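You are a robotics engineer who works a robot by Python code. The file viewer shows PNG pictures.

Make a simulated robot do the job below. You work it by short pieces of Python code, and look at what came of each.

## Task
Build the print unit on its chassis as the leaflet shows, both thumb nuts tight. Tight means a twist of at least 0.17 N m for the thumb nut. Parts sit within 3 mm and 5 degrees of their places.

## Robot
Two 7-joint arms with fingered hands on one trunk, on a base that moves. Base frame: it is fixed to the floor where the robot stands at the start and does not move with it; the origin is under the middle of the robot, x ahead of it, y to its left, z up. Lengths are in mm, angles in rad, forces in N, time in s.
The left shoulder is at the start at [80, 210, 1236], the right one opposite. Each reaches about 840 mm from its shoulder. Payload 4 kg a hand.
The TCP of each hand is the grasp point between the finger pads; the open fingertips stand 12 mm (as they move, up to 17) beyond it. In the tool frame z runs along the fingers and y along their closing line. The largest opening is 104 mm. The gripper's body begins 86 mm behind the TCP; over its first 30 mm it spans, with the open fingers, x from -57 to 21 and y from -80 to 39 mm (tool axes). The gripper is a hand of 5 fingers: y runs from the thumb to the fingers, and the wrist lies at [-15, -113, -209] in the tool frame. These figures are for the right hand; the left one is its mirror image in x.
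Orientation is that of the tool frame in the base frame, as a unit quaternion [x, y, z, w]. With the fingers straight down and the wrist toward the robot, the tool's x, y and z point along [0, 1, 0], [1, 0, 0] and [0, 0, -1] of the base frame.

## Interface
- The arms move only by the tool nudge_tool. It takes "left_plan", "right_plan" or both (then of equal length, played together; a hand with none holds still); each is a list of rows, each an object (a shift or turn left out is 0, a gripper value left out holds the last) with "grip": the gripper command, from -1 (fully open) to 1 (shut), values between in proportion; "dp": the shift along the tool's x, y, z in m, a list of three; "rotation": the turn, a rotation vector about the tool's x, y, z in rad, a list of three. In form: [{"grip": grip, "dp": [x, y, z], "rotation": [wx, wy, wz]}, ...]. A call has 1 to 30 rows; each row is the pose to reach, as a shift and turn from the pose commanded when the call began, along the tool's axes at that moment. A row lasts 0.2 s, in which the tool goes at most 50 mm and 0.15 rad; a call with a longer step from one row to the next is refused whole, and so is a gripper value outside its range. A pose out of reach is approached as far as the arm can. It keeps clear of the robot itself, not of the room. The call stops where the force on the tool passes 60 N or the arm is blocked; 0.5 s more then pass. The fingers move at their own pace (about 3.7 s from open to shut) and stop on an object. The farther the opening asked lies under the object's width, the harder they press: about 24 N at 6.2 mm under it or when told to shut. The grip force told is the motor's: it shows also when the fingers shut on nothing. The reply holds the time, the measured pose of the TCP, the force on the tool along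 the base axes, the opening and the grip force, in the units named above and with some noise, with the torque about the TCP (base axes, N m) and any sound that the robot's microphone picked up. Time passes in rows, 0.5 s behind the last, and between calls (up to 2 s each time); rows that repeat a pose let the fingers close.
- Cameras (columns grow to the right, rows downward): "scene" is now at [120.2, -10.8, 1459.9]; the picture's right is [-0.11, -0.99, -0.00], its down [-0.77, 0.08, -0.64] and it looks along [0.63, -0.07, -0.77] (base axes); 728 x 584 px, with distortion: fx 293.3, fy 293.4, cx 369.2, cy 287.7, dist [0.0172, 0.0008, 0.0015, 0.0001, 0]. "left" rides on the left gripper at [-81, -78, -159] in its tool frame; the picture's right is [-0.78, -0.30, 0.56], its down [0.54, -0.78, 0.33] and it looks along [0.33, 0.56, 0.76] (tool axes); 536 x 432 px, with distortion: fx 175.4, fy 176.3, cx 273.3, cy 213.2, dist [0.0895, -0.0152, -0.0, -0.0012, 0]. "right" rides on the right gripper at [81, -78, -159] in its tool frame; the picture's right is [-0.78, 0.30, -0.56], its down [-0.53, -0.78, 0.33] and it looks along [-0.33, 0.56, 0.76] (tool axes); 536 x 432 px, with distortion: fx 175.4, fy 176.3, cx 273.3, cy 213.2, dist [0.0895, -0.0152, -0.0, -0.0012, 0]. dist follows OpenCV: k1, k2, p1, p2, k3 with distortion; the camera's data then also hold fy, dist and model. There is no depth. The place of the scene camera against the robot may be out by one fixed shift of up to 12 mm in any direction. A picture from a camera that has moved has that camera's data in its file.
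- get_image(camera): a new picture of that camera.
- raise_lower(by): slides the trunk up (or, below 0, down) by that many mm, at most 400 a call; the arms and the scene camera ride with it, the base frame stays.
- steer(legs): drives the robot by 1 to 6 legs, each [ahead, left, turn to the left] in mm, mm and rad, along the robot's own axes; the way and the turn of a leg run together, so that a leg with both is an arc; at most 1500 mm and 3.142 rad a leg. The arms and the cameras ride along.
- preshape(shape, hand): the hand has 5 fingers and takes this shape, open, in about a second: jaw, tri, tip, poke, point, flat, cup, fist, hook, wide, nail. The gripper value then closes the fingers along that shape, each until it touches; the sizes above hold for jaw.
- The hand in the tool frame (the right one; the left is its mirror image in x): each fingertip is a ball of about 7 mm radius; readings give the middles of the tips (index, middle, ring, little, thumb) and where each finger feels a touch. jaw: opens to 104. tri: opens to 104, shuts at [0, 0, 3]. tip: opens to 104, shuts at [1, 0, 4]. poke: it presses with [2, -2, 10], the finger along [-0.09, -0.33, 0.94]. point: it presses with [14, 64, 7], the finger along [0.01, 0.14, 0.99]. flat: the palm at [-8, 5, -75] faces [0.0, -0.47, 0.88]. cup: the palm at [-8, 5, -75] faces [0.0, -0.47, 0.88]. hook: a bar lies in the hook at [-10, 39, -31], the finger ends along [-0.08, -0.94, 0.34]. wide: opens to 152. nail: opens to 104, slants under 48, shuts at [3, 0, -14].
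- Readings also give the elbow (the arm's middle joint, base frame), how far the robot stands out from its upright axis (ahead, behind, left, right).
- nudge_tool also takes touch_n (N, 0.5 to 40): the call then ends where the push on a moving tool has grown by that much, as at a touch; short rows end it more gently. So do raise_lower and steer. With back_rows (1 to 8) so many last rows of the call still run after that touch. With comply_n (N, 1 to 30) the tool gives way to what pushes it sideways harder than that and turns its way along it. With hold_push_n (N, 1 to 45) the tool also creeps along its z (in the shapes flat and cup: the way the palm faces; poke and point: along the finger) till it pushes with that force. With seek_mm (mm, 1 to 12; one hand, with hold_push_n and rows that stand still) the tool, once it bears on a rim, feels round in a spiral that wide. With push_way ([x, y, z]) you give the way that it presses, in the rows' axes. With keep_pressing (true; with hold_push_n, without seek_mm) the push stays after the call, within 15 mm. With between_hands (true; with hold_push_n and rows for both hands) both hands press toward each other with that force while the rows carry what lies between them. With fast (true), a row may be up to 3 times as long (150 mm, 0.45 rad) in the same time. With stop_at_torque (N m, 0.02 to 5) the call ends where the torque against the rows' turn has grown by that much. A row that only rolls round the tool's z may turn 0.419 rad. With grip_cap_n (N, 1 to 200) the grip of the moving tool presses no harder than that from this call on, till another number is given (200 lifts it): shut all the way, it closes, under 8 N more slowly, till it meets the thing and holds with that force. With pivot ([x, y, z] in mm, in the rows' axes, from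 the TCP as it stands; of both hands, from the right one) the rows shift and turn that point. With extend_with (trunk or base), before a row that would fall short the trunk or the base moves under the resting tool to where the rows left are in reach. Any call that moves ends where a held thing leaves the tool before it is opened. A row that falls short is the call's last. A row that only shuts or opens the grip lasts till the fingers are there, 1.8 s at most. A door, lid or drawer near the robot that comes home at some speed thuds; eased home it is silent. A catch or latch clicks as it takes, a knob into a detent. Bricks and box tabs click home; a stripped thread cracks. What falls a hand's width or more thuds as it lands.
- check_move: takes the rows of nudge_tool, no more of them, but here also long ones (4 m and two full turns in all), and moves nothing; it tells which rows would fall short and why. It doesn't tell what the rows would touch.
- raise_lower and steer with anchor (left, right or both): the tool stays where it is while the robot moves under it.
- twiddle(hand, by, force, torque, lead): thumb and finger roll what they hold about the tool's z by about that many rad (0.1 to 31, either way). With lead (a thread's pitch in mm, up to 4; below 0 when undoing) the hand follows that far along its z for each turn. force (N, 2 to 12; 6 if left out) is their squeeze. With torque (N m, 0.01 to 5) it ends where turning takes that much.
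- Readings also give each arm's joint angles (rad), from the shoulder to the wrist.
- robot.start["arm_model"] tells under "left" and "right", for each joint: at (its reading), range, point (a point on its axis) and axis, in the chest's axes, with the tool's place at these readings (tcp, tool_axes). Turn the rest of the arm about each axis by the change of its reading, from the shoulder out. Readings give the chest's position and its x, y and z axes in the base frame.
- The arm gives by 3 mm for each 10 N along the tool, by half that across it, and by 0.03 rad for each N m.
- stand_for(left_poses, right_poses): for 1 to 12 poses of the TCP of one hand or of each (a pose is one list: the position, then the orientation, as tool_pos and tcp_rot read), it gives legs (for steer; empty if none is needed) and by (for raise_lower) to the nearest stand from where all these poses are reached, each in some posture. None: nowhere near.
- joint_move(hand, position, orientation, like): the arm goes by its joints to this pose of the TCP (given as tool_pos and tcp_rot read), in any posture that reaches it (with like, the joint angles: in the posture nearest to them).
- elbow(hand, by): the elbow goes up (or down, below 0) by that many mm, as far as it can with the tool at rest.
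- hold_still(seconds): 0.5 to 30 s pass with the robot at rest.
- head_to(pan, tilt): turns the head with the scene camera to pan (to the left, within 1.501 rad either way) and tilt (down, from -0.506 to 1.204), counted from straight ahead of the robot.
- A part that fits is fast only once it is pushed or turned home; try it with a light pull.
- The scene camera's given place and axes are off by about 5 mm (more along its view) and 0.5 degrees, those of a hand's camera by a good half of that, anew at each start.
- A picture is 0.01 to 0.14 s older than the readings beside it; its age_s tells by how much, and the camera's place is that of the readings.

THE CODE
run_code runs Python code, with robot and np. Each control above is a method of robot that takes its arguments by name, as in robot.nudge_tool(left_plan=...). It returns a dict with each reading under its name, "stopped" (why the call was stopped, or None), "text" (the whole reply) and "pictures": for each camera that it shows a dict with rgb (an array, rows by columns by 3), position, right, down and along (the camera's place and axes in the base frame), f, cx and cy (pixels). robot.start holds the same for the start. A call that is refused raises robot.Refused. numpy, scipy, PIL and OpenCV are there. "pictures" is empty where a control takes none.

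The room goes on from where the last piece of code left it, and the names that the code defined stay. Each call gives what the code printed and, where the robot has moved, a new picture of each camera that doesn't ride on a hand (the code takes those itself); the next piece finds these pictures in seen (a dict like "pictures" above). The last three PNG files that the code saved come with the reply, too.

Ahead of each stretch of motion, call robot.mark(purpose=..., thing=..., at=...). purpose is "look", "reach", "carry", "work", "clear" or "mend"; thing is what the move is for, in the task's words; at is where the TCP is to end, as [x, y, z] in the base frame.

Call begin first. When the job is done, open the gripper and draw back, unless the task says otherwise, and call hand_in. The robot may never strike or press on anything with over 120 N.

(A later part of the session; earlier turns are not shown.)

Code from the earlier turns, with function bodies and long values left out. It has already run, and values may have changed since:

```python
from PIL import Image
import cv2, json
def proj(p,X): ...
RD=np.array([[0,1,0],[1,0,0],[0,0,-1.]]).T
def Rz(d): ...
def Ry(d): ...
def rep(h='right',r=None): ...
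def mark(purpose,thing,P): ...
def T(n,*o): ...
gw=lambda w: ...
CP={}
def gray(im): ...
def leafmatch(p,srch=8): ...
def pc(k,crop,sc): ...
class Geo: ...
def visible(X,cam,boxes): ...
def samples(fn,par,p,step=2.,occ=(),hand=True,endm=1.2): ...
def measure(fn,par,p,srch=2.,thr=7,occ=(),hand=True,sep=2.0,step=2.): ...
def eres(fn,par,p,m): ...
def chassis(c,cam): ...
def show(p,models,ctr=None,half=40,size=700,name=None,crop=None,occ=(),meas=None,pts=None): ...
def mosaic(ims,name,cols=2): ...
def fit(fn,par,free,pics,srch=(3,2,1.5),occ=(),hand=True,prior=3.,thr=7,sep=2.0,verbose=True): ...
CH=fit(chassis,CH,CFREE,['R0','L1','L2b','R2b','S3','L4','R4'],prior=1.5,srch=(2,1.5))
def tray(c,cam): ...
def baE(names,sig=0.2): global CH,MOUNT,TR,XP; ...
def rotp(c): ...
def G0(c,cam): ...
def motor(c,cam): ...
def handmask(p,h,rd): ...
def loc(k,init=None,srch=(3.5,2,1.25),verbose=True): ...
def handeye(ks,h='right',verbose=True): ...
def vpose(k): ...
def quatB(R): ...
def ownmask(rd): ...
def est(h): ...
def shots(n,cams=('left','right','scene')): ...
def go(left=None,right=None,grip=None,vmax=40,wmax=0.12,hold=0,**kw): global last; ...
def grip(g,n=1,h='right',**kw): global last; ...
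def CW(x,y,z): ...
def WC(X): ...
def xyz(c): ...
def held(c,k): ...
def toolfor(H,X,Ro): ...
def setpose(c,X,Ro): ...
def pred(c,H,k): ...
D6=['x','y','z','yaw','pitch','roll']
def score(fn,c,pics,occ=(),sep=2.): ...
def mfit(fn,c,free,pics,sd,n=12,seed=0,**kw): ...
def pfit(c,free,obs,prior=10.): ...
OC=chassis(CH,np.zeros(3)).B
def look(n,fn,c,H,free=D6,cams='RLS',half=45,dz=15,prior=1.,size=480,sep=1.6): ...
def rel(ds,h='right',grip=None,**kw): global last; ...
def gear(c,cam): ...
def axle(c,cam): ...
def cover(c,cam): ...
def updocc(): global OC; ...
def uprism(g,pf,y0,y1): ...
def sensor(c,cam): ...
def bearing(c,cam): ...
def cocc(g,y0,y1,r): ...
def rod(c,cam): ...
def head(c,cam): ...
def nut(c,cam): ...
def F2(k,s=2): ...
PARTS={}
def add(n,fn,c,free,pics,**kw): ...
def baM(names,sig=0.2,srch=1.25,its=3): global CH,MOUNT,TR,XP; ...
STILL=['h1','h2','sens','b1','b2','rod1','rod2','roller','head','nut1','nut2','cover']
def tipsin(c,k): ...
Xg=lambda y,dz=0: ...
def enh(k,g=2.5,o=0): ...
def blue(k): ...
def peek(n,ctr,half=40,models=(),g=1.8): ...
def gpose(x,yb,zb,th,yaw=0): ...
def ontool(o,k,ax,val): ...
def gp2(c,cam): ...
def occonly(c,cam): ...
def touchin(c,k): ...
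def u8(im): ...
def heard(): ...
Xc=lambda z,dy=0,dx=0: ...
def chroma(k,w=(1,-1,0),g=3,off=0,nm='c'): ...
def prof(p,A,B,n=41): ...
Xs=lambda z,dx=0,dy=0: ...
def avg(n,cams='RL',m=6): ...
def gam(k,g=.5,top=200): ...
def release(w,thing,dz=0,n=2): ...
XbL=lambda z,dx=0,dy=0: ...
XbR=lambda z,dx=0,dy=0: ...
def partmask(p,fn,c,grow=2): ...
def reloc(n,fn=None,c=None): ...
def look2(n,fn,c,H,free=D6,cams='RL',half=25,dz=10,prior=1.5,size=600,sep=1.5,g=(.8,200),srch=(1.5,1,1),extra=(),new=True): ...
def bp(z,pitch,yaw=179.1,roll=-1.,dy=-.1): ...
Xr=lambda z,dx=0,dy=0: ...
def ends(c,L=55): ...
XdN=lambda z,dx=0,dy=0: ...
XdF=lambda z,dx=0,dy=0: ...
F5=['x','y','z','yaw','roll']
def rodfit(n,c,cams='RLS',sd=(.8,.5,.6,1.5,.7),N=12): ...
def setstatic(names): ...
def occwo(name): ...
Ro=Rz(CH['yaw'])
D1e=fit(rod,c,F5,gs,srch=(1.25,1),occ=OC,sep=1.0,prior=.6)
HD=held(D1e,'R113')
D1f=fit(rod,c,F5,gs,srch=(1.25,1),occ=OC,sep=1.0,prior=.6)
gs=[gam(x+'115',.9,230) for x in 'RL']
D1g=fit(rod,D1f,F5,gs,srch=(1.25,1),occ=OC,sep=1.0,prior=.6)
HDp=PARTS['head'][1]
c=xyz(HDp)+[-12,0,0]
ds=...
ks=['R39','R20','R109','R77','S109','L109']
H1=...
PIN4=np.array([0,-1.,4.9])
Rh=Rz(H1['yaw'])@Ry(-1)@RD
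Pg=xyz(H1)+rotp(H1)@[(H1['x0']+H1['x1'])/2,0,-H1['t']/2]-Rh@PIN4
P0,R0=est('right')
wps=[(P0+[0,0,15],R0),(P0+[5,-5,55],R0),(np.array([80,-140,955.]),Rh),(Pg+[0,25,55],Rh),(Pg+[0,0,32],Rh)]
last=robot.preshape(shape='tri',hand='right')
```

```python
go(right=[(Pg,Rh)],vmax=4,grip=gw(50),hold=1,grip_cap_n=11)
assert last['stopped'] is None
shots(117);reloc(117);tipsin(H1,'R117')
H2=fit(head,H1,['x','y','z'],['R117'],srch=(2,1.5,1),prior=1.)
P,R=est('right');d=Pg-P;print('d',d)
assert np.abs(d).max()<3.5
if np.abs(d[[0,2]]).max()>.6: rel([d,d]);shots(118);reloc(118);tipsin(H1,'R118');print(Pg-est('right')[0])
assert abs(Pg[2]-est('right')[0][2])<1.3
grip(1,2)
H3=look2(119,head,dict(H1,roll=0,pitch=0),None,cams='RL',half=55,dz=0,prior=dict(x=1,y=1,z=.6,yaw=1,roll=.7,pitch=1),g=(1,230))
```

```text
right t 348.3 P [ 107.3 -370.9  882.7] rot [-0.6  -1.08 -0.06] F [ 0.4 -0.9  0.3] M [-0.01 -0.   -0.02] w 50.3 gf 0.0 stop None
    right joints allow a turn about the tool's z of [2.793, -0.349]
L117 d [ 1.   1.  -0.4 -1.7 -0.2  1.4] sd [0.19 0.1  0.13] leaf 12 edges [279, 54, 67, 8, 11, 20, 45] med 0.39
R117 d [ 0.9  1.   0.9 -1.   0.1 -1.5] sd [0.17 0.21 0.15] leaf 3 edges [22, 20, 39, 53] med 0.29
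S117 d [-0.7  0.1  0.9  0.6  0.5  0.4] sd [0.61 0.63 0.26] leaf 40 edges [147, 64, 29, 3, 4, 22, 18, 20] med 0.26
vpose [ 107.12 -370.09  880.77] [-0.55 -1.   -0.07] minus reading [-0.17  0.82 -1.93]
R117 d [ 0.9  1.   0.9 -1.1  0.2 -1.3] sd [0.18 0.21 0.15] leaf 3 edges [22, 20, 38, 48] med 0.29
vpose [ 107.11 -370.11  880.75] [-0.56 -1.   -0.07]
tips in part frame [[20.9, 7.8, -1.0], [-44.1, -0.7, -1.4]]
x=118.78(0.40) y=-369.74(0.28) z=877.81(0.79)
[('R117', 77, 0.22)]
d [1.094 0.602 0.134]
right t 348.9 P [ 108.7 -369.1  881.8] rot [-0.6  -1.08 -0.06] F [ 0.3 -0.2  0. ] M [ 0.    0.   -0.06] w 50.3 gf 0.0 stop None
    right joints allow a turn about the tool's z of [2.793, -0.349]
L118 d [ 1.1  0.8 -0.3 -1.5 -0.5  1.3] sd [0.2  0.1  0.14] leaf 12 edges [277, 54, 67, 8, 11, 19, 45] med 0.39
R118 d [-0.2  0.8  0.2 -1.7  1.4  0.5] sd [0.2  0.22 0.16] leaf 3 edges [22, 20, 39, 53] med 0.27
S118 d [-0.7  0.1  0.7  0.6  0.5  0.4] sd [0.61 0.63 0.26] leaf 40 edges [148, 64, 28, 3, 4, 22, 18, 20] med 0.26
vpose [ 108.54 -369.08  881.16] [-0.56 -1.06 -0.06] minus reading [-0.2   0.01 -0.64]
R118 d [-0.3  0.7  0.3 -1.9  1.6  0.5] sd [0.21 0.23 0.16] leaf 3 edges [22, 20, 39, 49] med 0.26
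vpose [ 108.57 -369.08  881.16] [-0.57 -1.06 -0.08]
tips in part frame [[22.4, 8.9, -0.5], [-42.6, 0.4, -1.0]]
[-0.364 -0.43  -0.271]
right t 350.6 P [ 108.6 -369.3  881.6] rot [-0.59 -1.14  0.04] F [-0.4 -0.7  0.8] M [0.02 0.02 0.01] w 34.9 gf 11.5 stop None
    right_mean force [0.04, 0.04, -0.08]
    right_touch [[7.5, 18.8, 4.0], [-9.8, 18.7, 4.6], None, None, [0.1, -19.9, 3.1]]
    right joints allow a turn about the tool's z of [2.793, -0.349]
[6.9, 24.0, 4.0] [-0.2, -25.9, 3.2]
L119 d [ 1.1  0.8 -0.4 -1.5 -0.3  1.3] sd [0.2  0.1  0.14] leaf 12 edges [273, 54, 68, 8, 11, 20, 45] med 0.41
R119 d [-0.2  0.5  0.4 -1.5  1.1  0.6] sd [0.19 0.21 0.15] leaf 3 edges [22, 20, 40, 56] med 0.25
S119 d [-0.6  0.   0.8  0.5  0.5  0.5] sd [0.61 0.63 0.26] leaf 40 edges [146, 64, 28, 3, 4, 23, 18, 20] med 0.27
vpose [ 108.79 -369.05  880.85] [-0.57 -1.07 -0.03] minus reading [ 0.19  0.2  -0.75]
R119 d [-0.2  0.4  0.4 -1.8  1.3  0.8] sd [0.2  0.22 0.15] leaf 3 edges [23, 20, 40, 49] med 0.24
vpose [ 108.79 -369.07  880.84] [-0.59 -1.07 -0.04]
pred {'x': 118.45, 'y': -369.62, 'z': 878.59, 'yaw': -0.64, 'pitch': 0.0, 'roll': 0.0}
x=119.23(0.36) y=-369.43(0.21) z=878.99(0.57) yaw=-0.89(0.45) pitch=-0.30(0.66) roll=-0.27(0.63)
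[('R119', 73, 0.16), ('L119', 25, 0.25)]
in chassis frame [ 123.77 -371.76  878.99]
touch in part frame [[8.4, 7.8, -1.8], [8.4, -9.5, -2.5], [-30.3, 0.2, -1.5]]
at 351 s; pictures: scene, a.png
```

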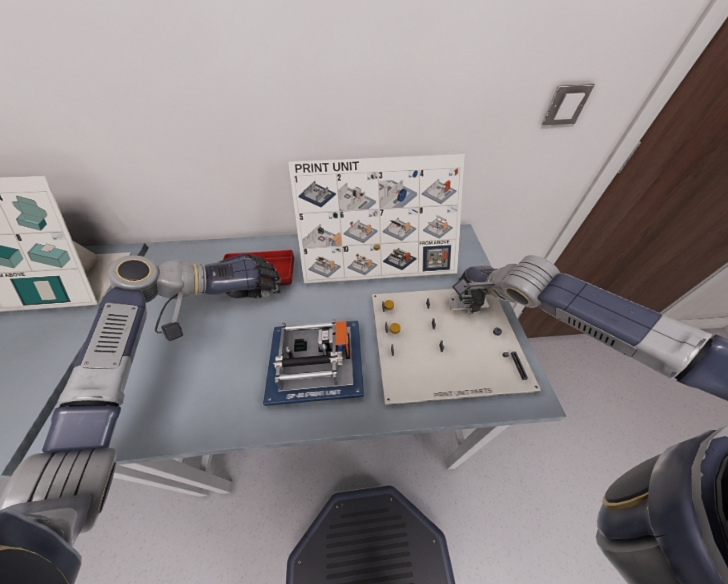

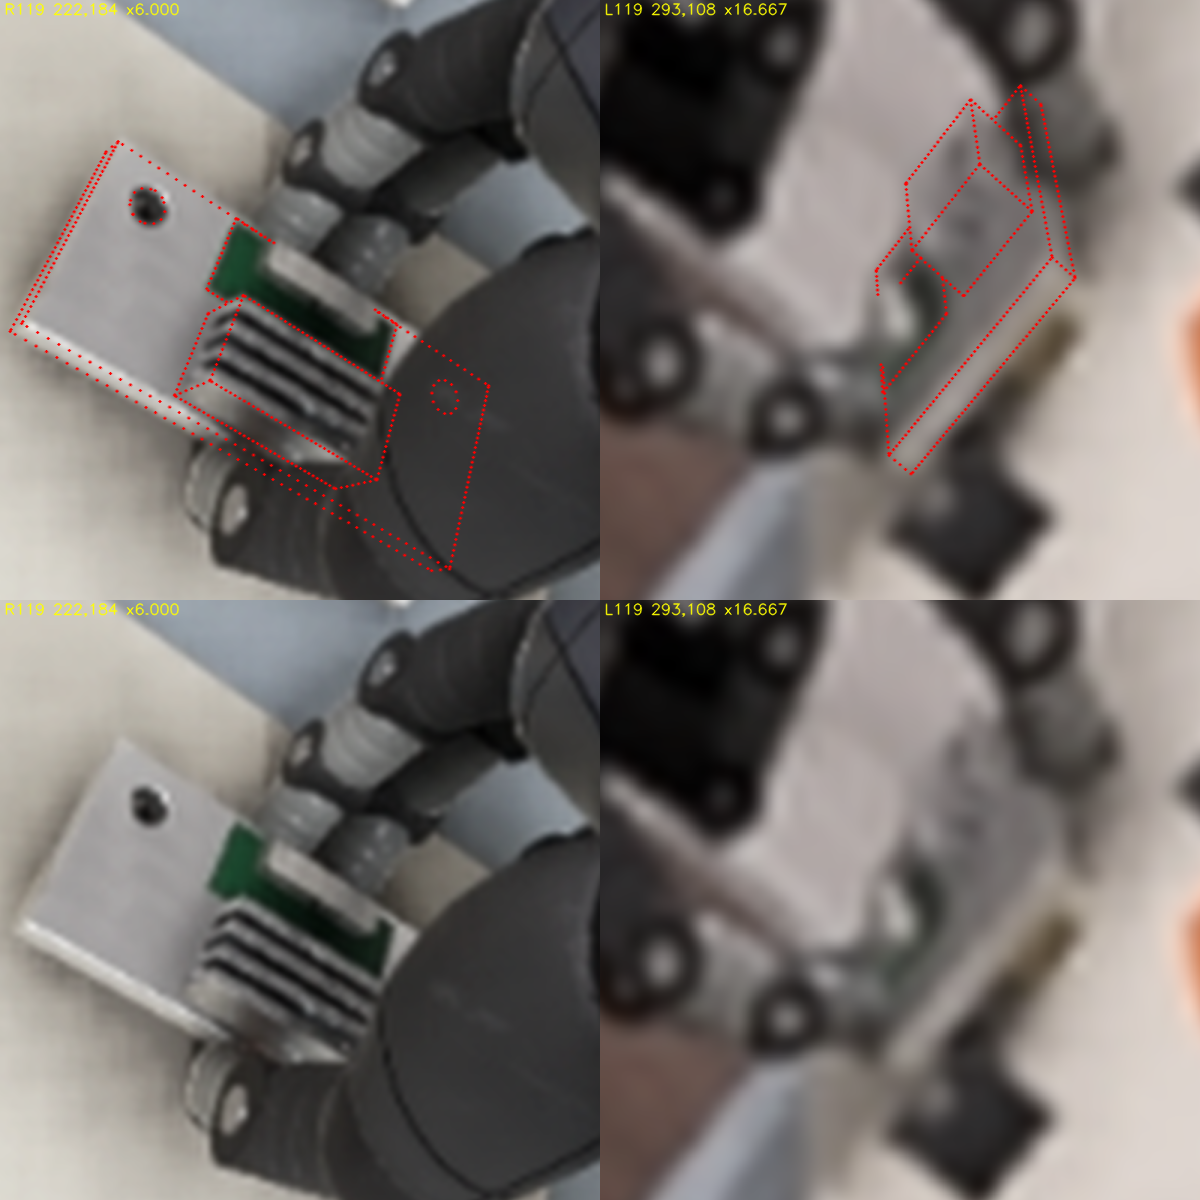

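```python
HD=held(H3,'R119');Ro=Rz(CH['yaw'])
Xh=lambda z,dx=0,dy=0:CW(-7.34+dx,13.94+dy,z)
P0,R0=est('right')
mark('carry','print head',toolfor(HD,Xh(928),Ro)[0])
rel([[0,0,3],[0,0,8],[0,0,15],[0,0,22]])
t=last['right_touch'];assert last['stopped'] is None and t[0] and t[1] and t[4] and min(t[0][2],t[1][2],t[4][2])>1 and last['right_width']>33,t
wps=[(P0+[-8,12,52],R0),toolfor(HD,CW(20,-160,960),Ro),toolfor(HD,Xh(960,0,-8),Ro),toolfor(HD,Xh(952),Ro),toolfor(HD,Xh(945),Ro)]
go(right=wps,vmax=20,hold=1)
H4=look2(120,head,H3,HD,cams='RL',half=55,dz=0,prior=3,srch=(3,2,1.25),size=700);ends(H4,36)
```

```text
right t 351.9 P [ 109.3 -370.4  905.9] rot [-0.6  -1.08 -0.06] F [-0.8 -0.6 -1.2] M [0. 0. 0.] w 34.5 gf 11.0 stop None
    right_touch [[8.1, 18.4, 4.0], [-9.0, 18.9, 3.8], None, None, [0.2, -20.6, 2.5]]
    right joints allow a turn about the tool's z of [2.793, -2.967]
right t 357.9 P [-15.5  17.8 947.9] rot [-0.59 -0.58  0.43] F [ 0.1 -0.5 -0.8] M [-0.01  0.01  0.01] w 33.3 gf 11.1 stop None
    right_touch [[8.6, 18.2, 4.5], [-9.3, 18.6, 3.6], None, None, [-0.8, -20.2, 2.8]]
    right joints allow a turn about the tool's z of [1.571, -4.189]
L120 d [-0.3  0.4 -1.6 -1.1  1.8  0.4] sd [0.21 0.13 0.14] leaf 12 edges [217, 45, 63, 8, 18, 26] med 0.42
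R120 d [-1.5  0.3 -0.4  0.4  1.4 -2.2] sd [0.22 0.21 0.17] leaf 30 edges [137, 26] med 0.22
S120 d [-0.6 -0.4  0.9 -0.   0.5  0.5] sd [0.77 0.83 0.37] leaf 40 edges [13, 20] med 0.2
vpose [-16.36  19.54 947.2 ] [-0.63 -0.59  0.23] minus reading [-0.85  1.75 -0.7 ]
R120 d [-1.5  0.3 -0.4  0.4  1.5 -2.2] sd [0.22 0.21 0.17] leaf 30 edges [134, 25, 3] med 0.22
vpose [-16.35  19.54 947.18] [-0.63 -0.59  0.22]
pred {'x': -5.93, 'y': 19.18, 'z': 945.24, 'yaw': -0.93, 'pitch': 0.18, 'roll': -0.01}
x=-5.92(0.07) y=18.79(0.12) z=945.04(0.09) yaw=0.14(0.16) pitch=-0.06(0.26) roll=0.31(0.09)
[('R120', 83, 0.13), ('L120', 161, 0.32)]
in chassis frame [ -6.09  14.91 945.04]
touch in part frame [[7.9, 9.1, -2.2], [8.1, -8.8, -1.3], [-30.6, 0.3, -0.8]]
ends [[-6.62, 50.91, 945.24], [-5.57, -21.08, 944.85]]
at 358 s; pictures: scene, a.png
```

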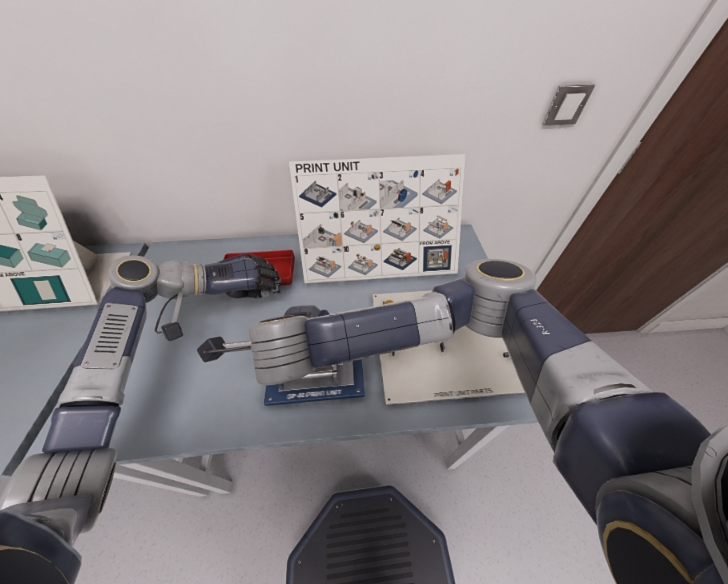

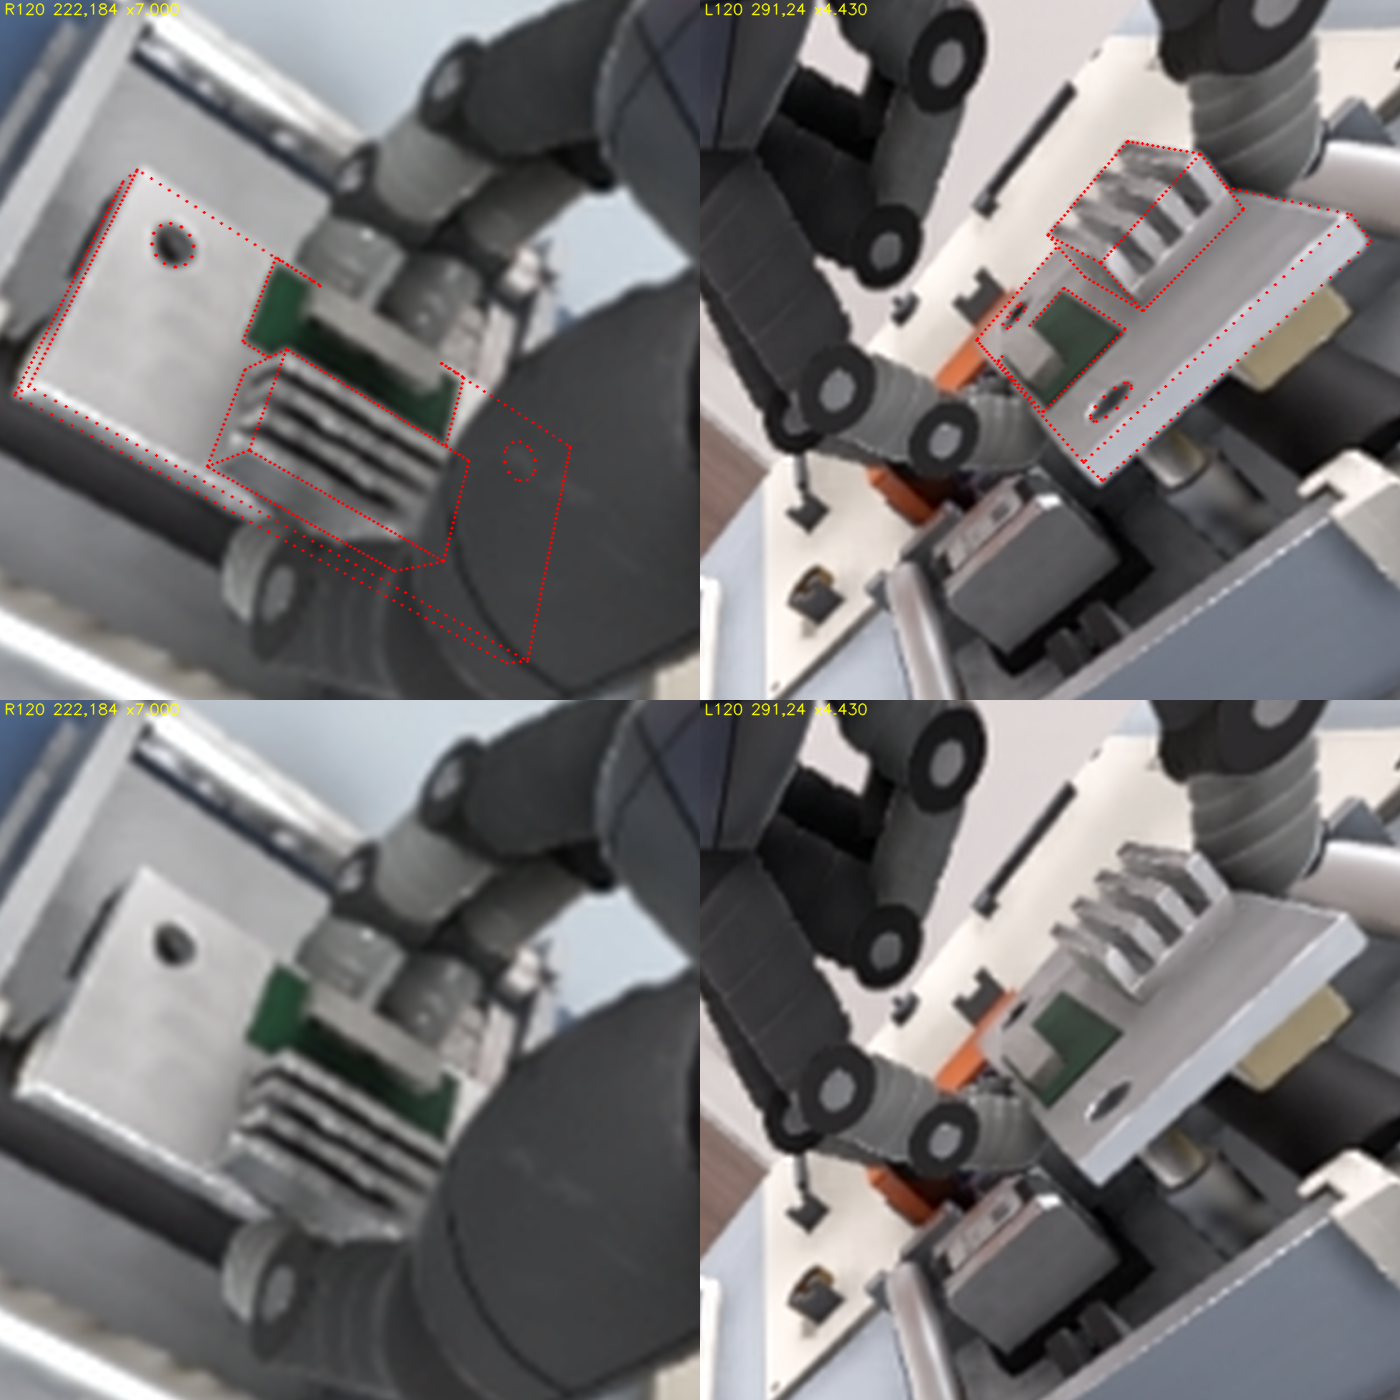

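```python
gs=[gam(x+'120',.9,230) for x in 'RL']
H5=fit(head,dict(H4,hs=72.),D6+['x0','x1','l','t','hr','f0','f1','fl','fh','g0','gl'],gs,srch=(1.5,1,1),occ=OC,sep=1.5,prior=.5);ends(H5,36)
HD=held(H5,'R120')
go(right=[toolfor(HD,Xh(942),Ro)],vmax=1.5,wmax=.02,hold=1)
H6=look2(121,head,H5,HD,cams='RL',half=55,dz=0,prior=2,srch=(2,1.25,1),size=600);ends(H6,36)
```

```text
x=-5.89(0.12) y=18.70(0.14) z=945.03(0.10) yaw=0.16(0.12) pitch=0.44(0.23) roll=0.40(0.12) x0=-30.18(0.13) x1=8.85(0.13) l=89.92(0.48) t=6.28(0.11) hr=3.31(0.09) f0=-28.23(0.14) f1=-12.17(0.14) fl=35.34(0.33) fh=12.32(0.12) g0=-8.14(0.15) gl=40.50(0.42)
[('R120', 81, 0.15), ('L120', 170, 0.14)]
ends [[-6.6, 50.82, 945.28], [-5.52, -21.17, 944.78]]
right t 359.0 P [-16.2  18.1 946.4] rot [-1.68 -0.97 -0.41] F [ 0.2  0.1 -0.4] M [-0.01  0.03  0.02] w 33.3 gf 10.8 stop None
    right_touch [[8.2, 17.7, 3.7], [-9.4, 18.4, 4.5], None, None, [-0.9, -19.9, 3.4]]
    right joints allow a turn about the tool's z of [1.571, -4.189]
L121 d [-0.5  0.4 -1.7 -1.   2.   0.2] sd [0.2  0.13 0.14] leaf 12 edges [212, 45, 64, 8, 18, 23] med 0.43
R121 d [-1.  -0.2  0.2  0.   2.1  0.2] sd [0.23 0.22 0.18] leaf 31 edges [137, 24] med 0.25
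S121 d [-0.7 -0.3  0.8  0.   0.4  0.5] sd [0.78 0.83 0.39] leaf 40 edges [9, 19] med 0.2
vpose [-17.58  18.14 944.29] [-1.58 -1.   -0.46] minus reading [-1.42  0.05 -2.11]
R121 d [-1.  -0.3  0.2 -0.1  2.1  0.2] sd [0.22 0.21 0.17] leaf 30 edges [138, 24, 2] med 0.24
vpose [-17.54  18.12 944.29] [-1.59 -1.   -0.46]
pred {'x': -7.08, 'y': 17.08, 'z': 942.23, 'yaw': -0.8, 'pitch': 0.03, 'roll': -0.27}
x=-7.07(0.04) y=17.12(0.14) z=942.18(0.09) yaw=-0.76(0.10) pitch=0.05(0.20) roll=-0.32(0.10)
[('R121', 76, 0.19), ('L121', 179, 0.17)]
in chassis frame [ -7.22  13.23 942.18]
touch in part frame [[7.4, 8.8, -1.3], [7.9, -8.8, -2.0], [-30.3, 0.2, -1.7]]
ends [[-7.18, 49.23, 941.98], [-7.26, -22.77, 942.38]]
at 359 s; pictures: scene, a.png
```

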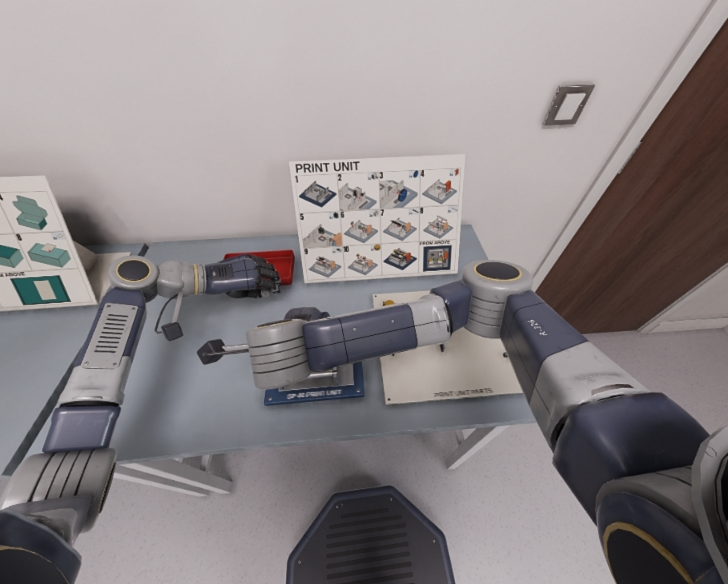

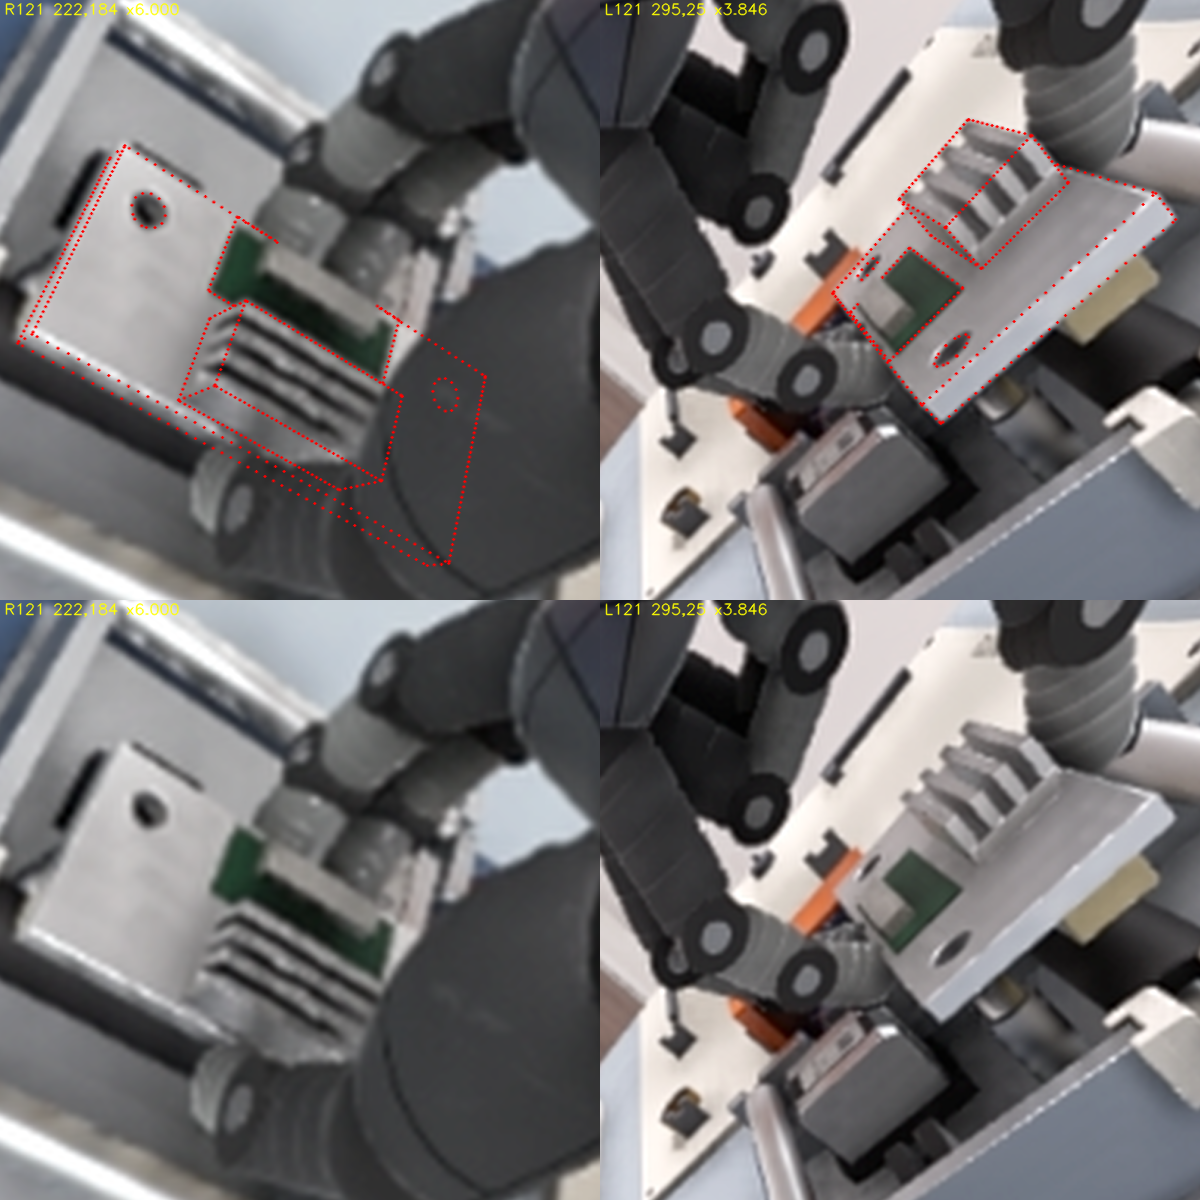

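```python
HD=held(H6,'R121')
go(right=[toolfor(HD,Xh(942.2),Ro),toolfor(HD,Xh(928.5),Ro)],vmax=.9,wmax=.01,touch_n=3);heard()
H7=look2(122,head,H6,HD,cams='RL',half=55,dz=0,prior=2,srch=(2.5,1.5,1),size=600);ends(H7,36)
```

```text
right t 362.6 P [-18.8  18.  933.6] rot [-1.67 -0.99 -0.  ] F [0.3 0.2 0.5] M [-0.02 -0.05 -0.01] w 34.2 gf 11.1 stop None
    right_touch [[8.3, 18.6, 4.6], [-9.1, 18.4, 3.8], None, None, [-0.4, -20.2, 2.5]]
    right joints allow a turn about the tool's z of [1.571, -4.189]
sound: []
L122 d [-0.3  0.5 -1.6 -1.   1.6 -0.3] sd [0.21 0.13 0.13] leaf 12 edges [194, 39, 49, 8, 19, 26] med 0.41
R122 d [-0.3 -0.1  0.8  0.2  1.4 -1.3] sd [0.19 0.19 0.17] leaf 32 edges [140, 23] med 0.25
S122 d [-0.4 -0.2  0.7  0.1  0.2  0.2] sd [0.77 0.82 0.41] leaf 40 edges [18] med 0.14
vpose [-17.86  19.63 931.62] [-1.55 -0.99 -0.02] minus reading [ 0.92  1.67 -1.98]
R122 d [-0.3 -0.1  0.8  0.   1.4 -1.3] sd [0.18 0.19 0.16] leaf 31 edges [139, 22, 2] med 0.24
vpose [-17.81  19.64 931.61] [-1.56 -0.99 -0.03]
pred {'x': -7.34, 'y': 18.66, 'z': 929.49, 'yaw': -0.73, 'pitch': 0.06, 'roll': 0.11}
x=-7.33(0.04) y=18.85(0.16) z=929.72(0.11) yaw=-1.21(0.09) pitch=0.36(0.21) roll=-0.15(0.13)
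[('R122', 77, 0.26), ('L122', 174, 0.15)]
in chassis frame [ -7.5   14.96 929.72]
touch in part frame [[8.2, 8.8, -2.3], [7.9, -8.6, -1.6], [-30.6, 0.3, -1.2]]
ends [[-7.19, 50.96, 929.63], [-7.82, -21.04, 929.81]]
at 363 s; pictures: scene, a.png
```

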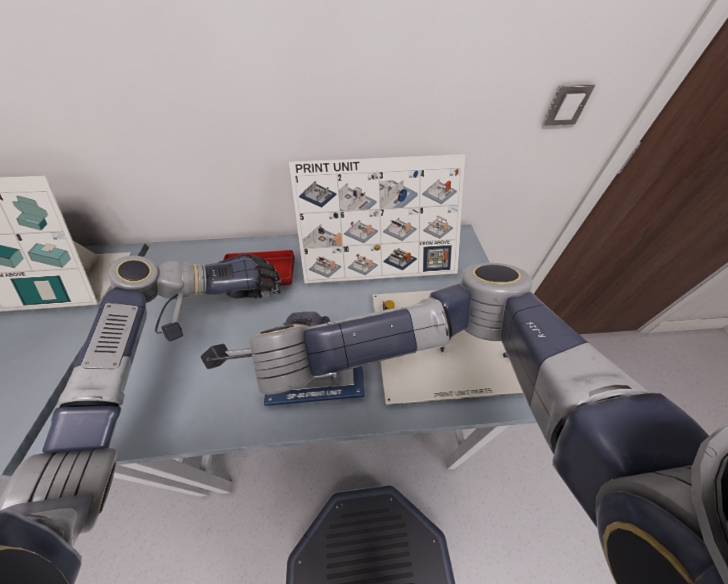

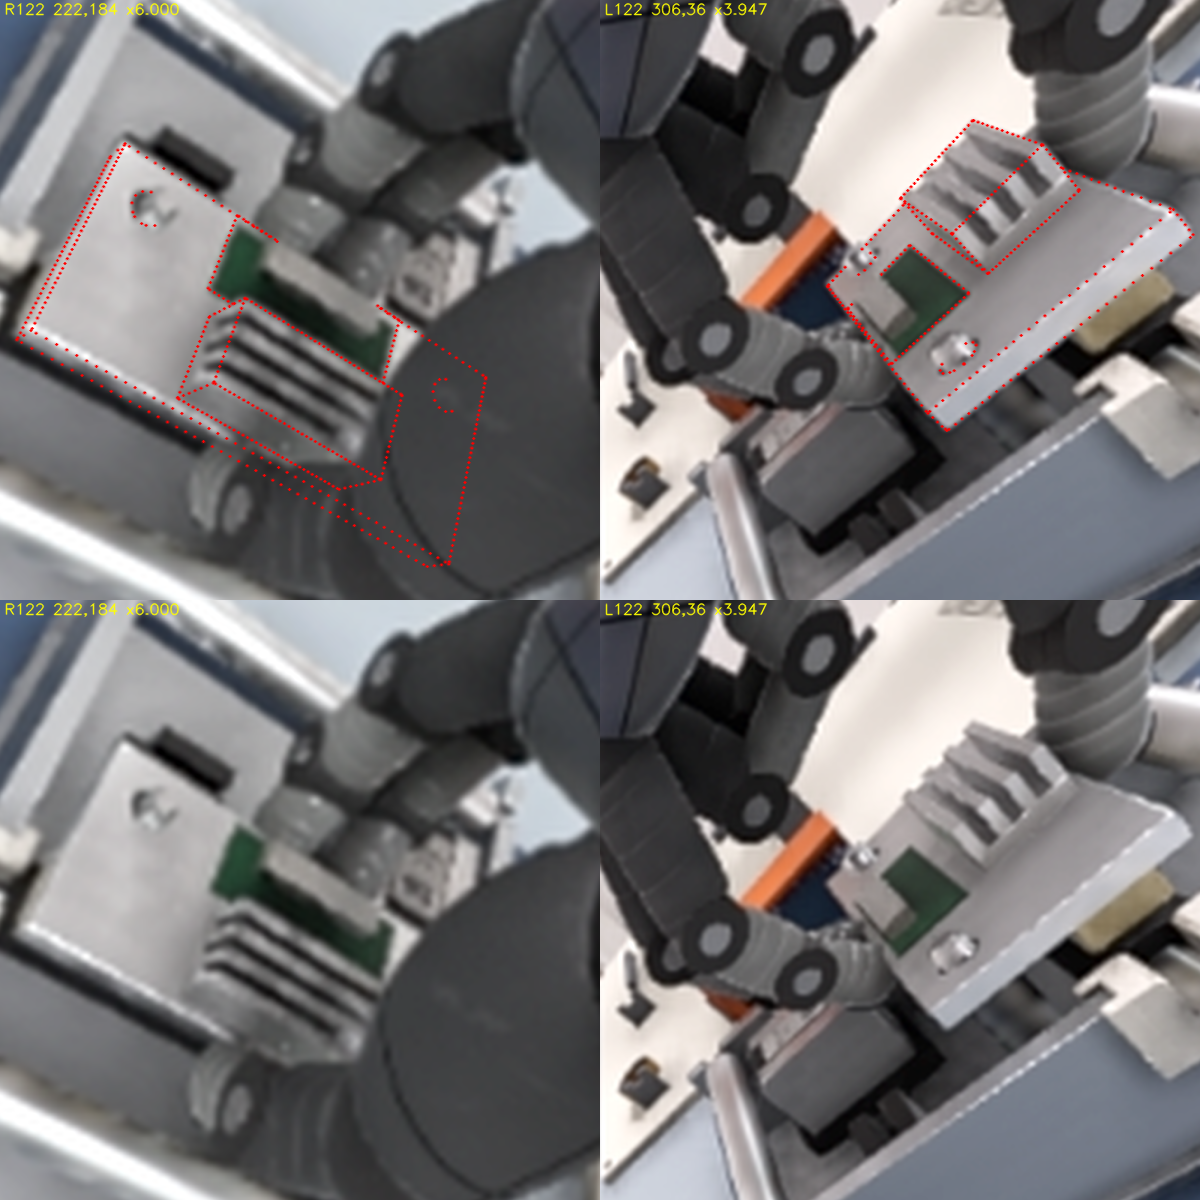

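```python
mark('work','print head',est('right')[0]+[0,0,-1])
rel([[0,-.06*i,-.7*i] for i in range(1,8)],touch_n=6);heard()
H8=look2(123,head,H7,HD,cams='RL',half=55,dz=0,prior=2,srch=(2.5,1.5,1),size=600);ends(H8,36)
for k in('nut1','nut2'): print(k,{a:round(float(b),2) for a,b in PARTS[k][1].items()})
ims=[]
for nm in('nut2','nut1'):
    c=xyz(PARTS[nm][1])+[0,3,-6]
    ds=[]
    for k,p in CP.items():
        u=proj(p,c)[0]
        if k[0]=='R' and 10<u[0]<526 and 10<u[1]<422 and (p.get('mask') is None or not p['mask'][int(u[1]),int(u[0])]):
            d=p['position']-c;ds.append((k,int(np.linalg.norm(d)),int(np.degrees(np.arcsin(d[2]/np.linalg.norm(d))))))
    print(nm,ds)
    ims+=[show(enh(k,1.3),[],c,25,400) for k in('R110','R42','R79','R88')]
mosaic(ims,'b.png',4)
```

```text
right t 364.4 P [-18.6  17.9 933.2] rot [-1.52 -1.31  0.05] F [ 1.4 -0.6  1.4] M [-0.03 -0.02  0.  ] w 35.0 gf 10.6 stop stopped in row 6 (right hand): the force on the tool changed by as much as was asked; the commanded pose now lies on the row's line, as far along as the tool got
    right_touch [[8.6, 18.2, 3.4], [-9.2, 17.7, 3.8], None, None, [0.5, -20.6, 2.7]]
    right joints allow a turn about the tool's z of [1.571, -4.189]
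    stopped in row 6 (right hand) the force on the tool changed by as much as was asked; the commanded pose now lies on the row's line, as far along as the tool got
sound: []
L123 d [-0.3  0.6 -1.5 -0.9  1.7 -0.4] sd [0.21 0.13 0.13] leaf 12 edges [192, 39, 49, 8, 19, 27] med 0.39
R123 d [-0.9  0.   0.7 -1.4  2.3 -1.1] sd [0.19 0.2  0.17] leaf 32 edges [144, 23] med 0.26
S123 d [-0.4 -0.3  0.7  0.1  0.1  0.1] sd [0.76 0.83 0.4 ] leaf 40 edges [18] med 0.14
vpose [-17.64  19.65 931.06] [-1.54 -1.2   0.03] minus reading [ 0.92  1.71 -2.14]
R123 d [-0.9 -0.1  0.7 -1.4  2.3 -1. ] sd [0.18 0.2  0.16] leaf 31 edges [141, 22, 1] med 0.24
vpose [-17.58  19.67 931.05] [-1.54 -1.2   0.03]
pred {'x': -7.1, 'y': 18.69, 'z': 928.97, 'yaw': -0.72, 'pitch': -0.15, 'roll': 0.17}
x=-7.35(0.04) y=18.97(0.15) z=929.77(0.10) yaw=-1.20(0.09) pitch=-0.21(0.21) roll=-0.04(0.12)
[('R123', 76, 0.21), ('L123', 177, 0.16)]
in chassis frame [ -7.53  15.08 929.77]
touch in part frame [[8.1, 9.0, -1.8], [7.5, -8.8, -2.2], [-30.8, 1.1, -1.7]]
ends [[-7.21, 51.08, 929.75], [-7.84, -20.92, 929.79]]
nut1 {'x': 119.58, 'y': -172.46, 'z': 881.13, 'yaw': 0.0, 'r': 12.1, 't': 9.69, 'h': 16.0}
nut2 {'x': 51.18, 'y': -176.59, 'z': 880.99, 'yaw': 0.0, 'r': 12.29, 't': 8.94, 'h': 16.0}
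nut2 [('R0', 520, 50), ('R1', 430, 68), ('R2b', 279, 60), ('R4', 270, 58), ('R2', 278, 61), ('R5', 233, 38), ('R6', 261, 33), ('R29', 276, 36), ('R30', 236, 27), ('R31', 231, 25), ('R32', 233, 26), ('R33', 251, 52), ('R57', 254, 63), ('R58', 256, 62), ('R59', 248, 61), ('R60', 246, 61), ('R61', 247, 61), ('R69', 229, 56), ('R70', 212, 52), ('R71', 211, 52), ('R77', 165, 81), ('R78', 144, 79), ('R79', 144, 79), ('R80', 277, 43), ('R81', 270, 42), ('R82', 268, 41), ('R83', 266, 42), ('R86', 245, 55), ('R87', 221, 51), ('R88', 220, 51), ('R96', 286, 38), ('R97', 276, 36), ('R98', 277, 35), ('R99', 278, 35), ('R100', 281, 36), ('R101', 288, 38), ('R102', 266, 33), ('R103', 273, 35), ('R112', 342, 34), ('R113', 339, 32)]
nut1 [('R0', 552, 46), ('R1', 451, 62), ('R2b', 300, 54), ('R4', 287, 53), ('R2', 299, 54), ('R5', 272, 31), ('R6', 310, 27), ('R21', 272, 44), ('R22', 275, 43), ('R23', 282, 43), ('R24', 282, 43), ('R25', 282, 43), ('R26', 289, 43), ('R27', 301, 44), ('R29', 299, 33), ('R30', 270, 23), ('R32', 269, 22), ('R44', 273, 44), ('R45', 273, 43), ('R46', 273, 44), ('R47', 273, 44), ('R48', 273, 44), ('R49', 278, 43), ('R57', 290, 51), ('R58', 293, 51), ('R59', 286, 49), ('R60', 284, 49), ('R61', 284, 49), ('R62', 363, 36), ('R63', 346, 31), ('R64', 345, 32), ('R69', 264, 46), ('R70', 250, 42), ('R71', 249, 42), ('R77', 188, 60), ('R78', 170, 56), ('R79', 170, 56), ('R80', 328, 35), ('R81', 323, 34), ('R82', 320, 33), ('R83', 318, 34), ('R84', 312, 33), ('R86', 288, 44), ('R87', 267, 40), ('R88', 267, 40), ('R96', 340, 31), ('R97', 332, 29), ('R98', 334, 28), ('R99', 335, 28), ('R100', 338, 29), ('R101', 344, 31), ('R102', 323, 26), ('R103', 329, 28), ('R116', 244, 51), ('R117', 224, 46), ('R118', 223, 47), ('R119', 222, 47)]
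at 364 s; pictures: scene, a.png, b.png
```

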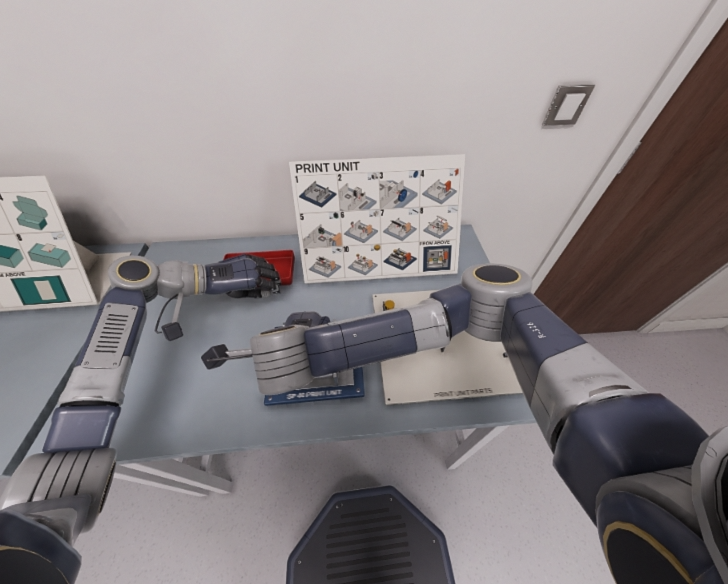

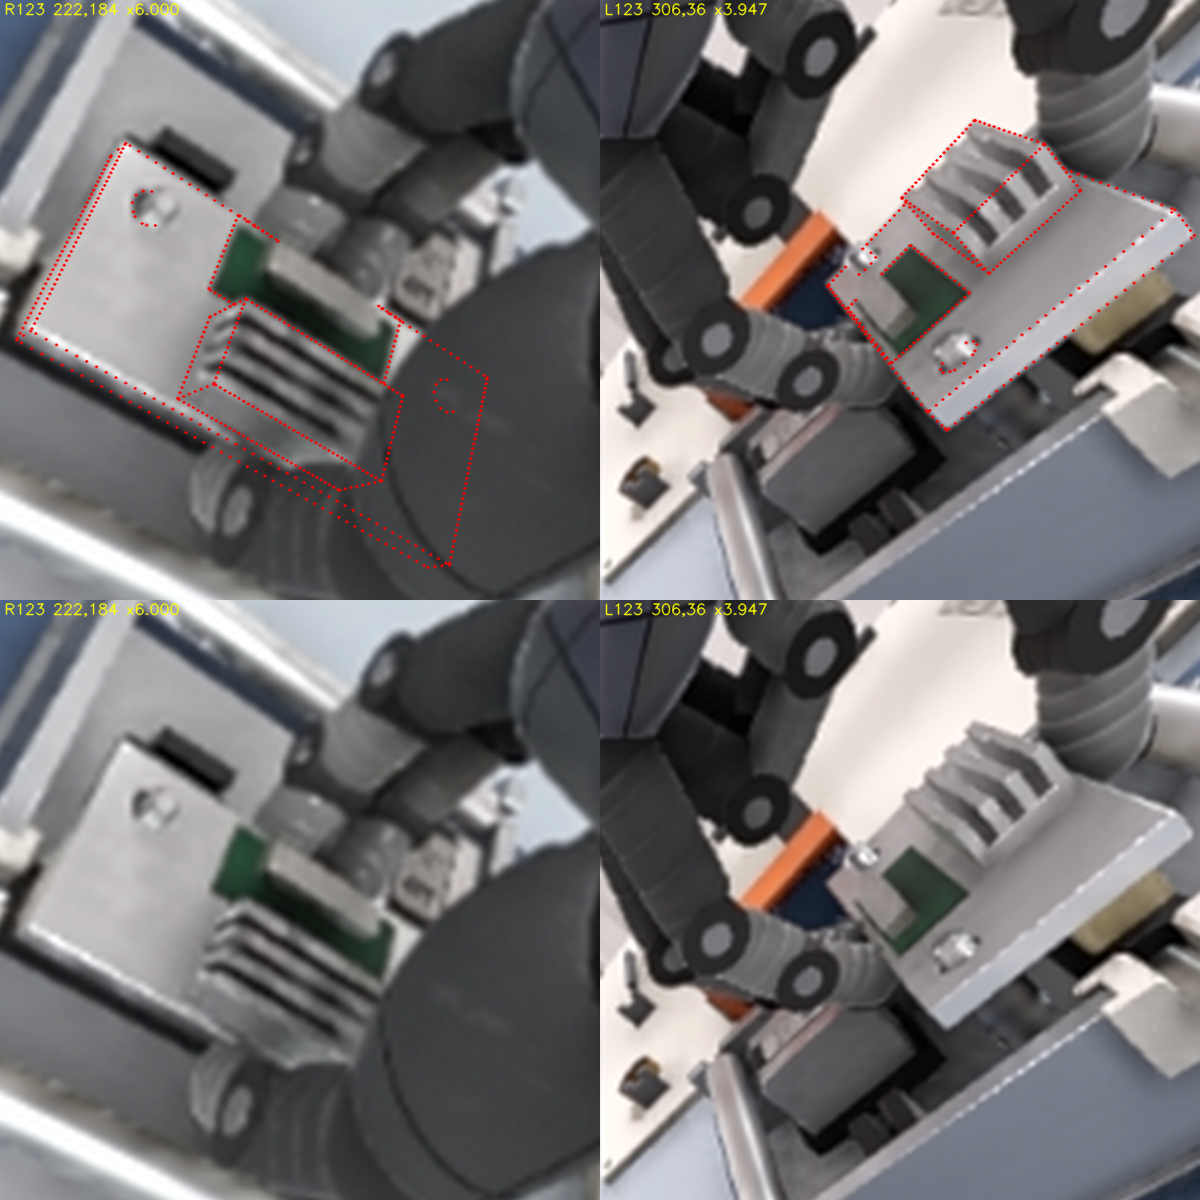

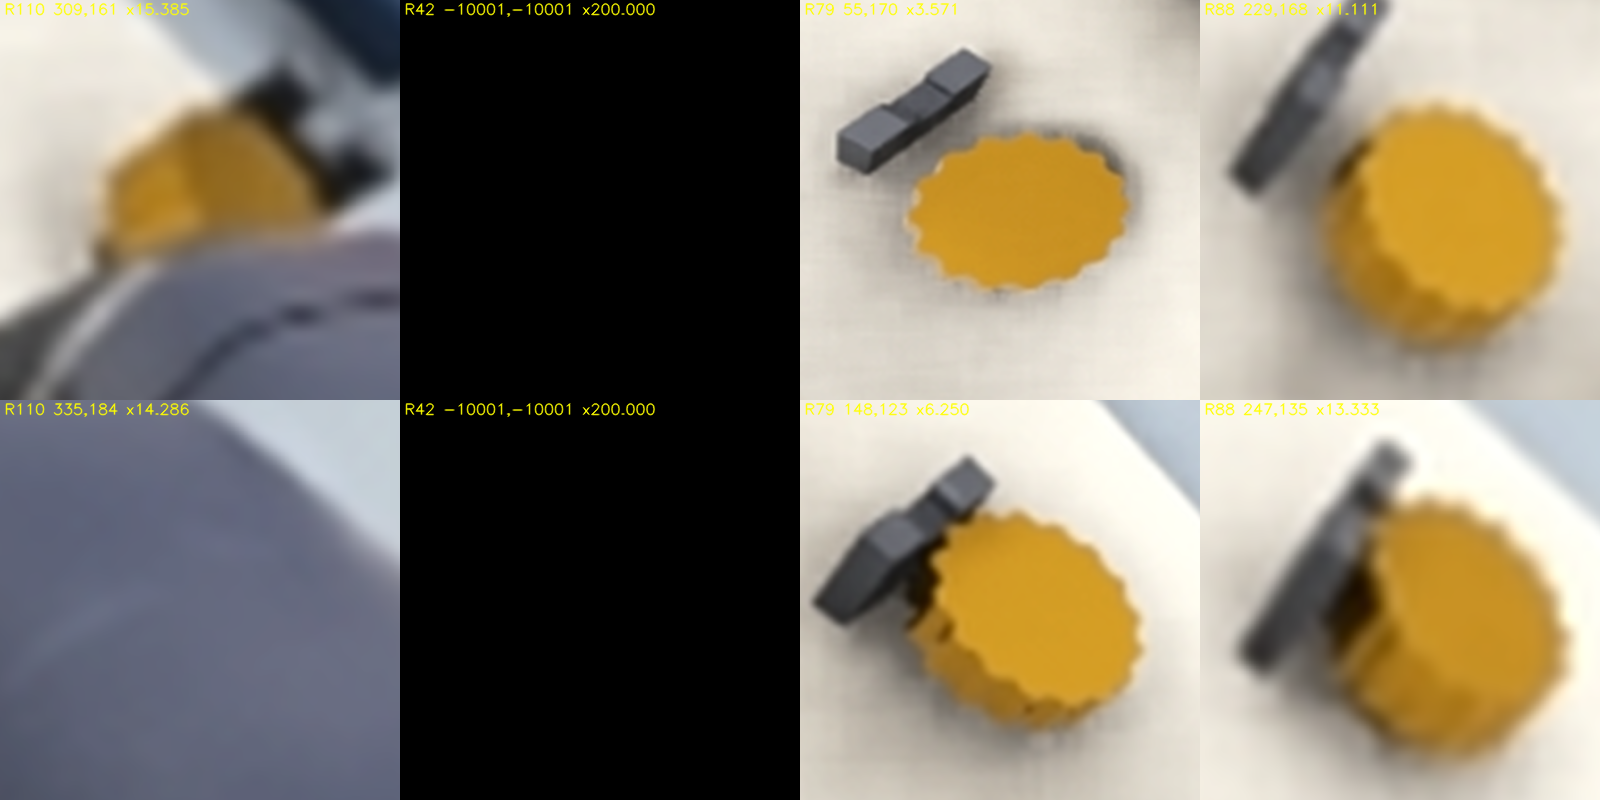

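```python
import inspect
shots(124)
Image.fromarray(cv2.resize(CP['S124']['rgb'],None,fx=2,fy=2,interpolation=cv2.INTER_LANCZOS4)).save('a.png')
mosaic([cv2.resize(CP[k]['rgb'],None,fx=1.5,fy=1.5,interpolation=cv2.INTER_LANCZOS4) for k in('L124','R124')],'b.png',2)
print(list(CP.keys())[:60])
```

```text
L124 d [-0.3  0.6 -1.5 -1.   1.7 -0.5] sd [0.21 0.13 0.14] leaf 12 edges [191, 39, 48, 8, 19, 26] med 0.4
R124 d [-0.9  0.   0.7 -1.4  2.3 -1.1] sd [0.19 0.2  0.17] leaf 32 edges [145, 23] med 0.27
S124 d [-0.4 -0.3  0.7  0.1  0.1  0.1] sd [0.76 0.83 0.4 ] leaf 40 edges [18] med 0.13
vpose [-17.64  19.65 931.05] [-1.54 -1.2   0.03] minus reading [ 0.92  1.71 -2.15]
['S0', 'L0', 'R0', 'L1', 'R1', 'L2b', 'R2b', 'S3', 'L4', 'R4', 'S1', 'S4', 'R2', 'L2', 'L5', 'R5', 'S5', 'L6', 'R6', 'S6', 'L7', 'R7', 'S7', 'L8', 'R8', 'S8', 'L9', 'R9', 'S9', 'L10', 'R10', 'S10', 'L11', 'R11', 'S11', 'L12', 'R12', 'S12', 'L13', 'R13', 'S13', 'L14', 'R14', 'S14', 'L15', 'R15', 'S15', 'L16', 'R16', 'S16', 'L17', 'L18', 'R18', 'S18', 'L19', 'R19', 'S19', 'L20', 'R20', 'S20']
at 364 s; pictures: a.png, b.png
```

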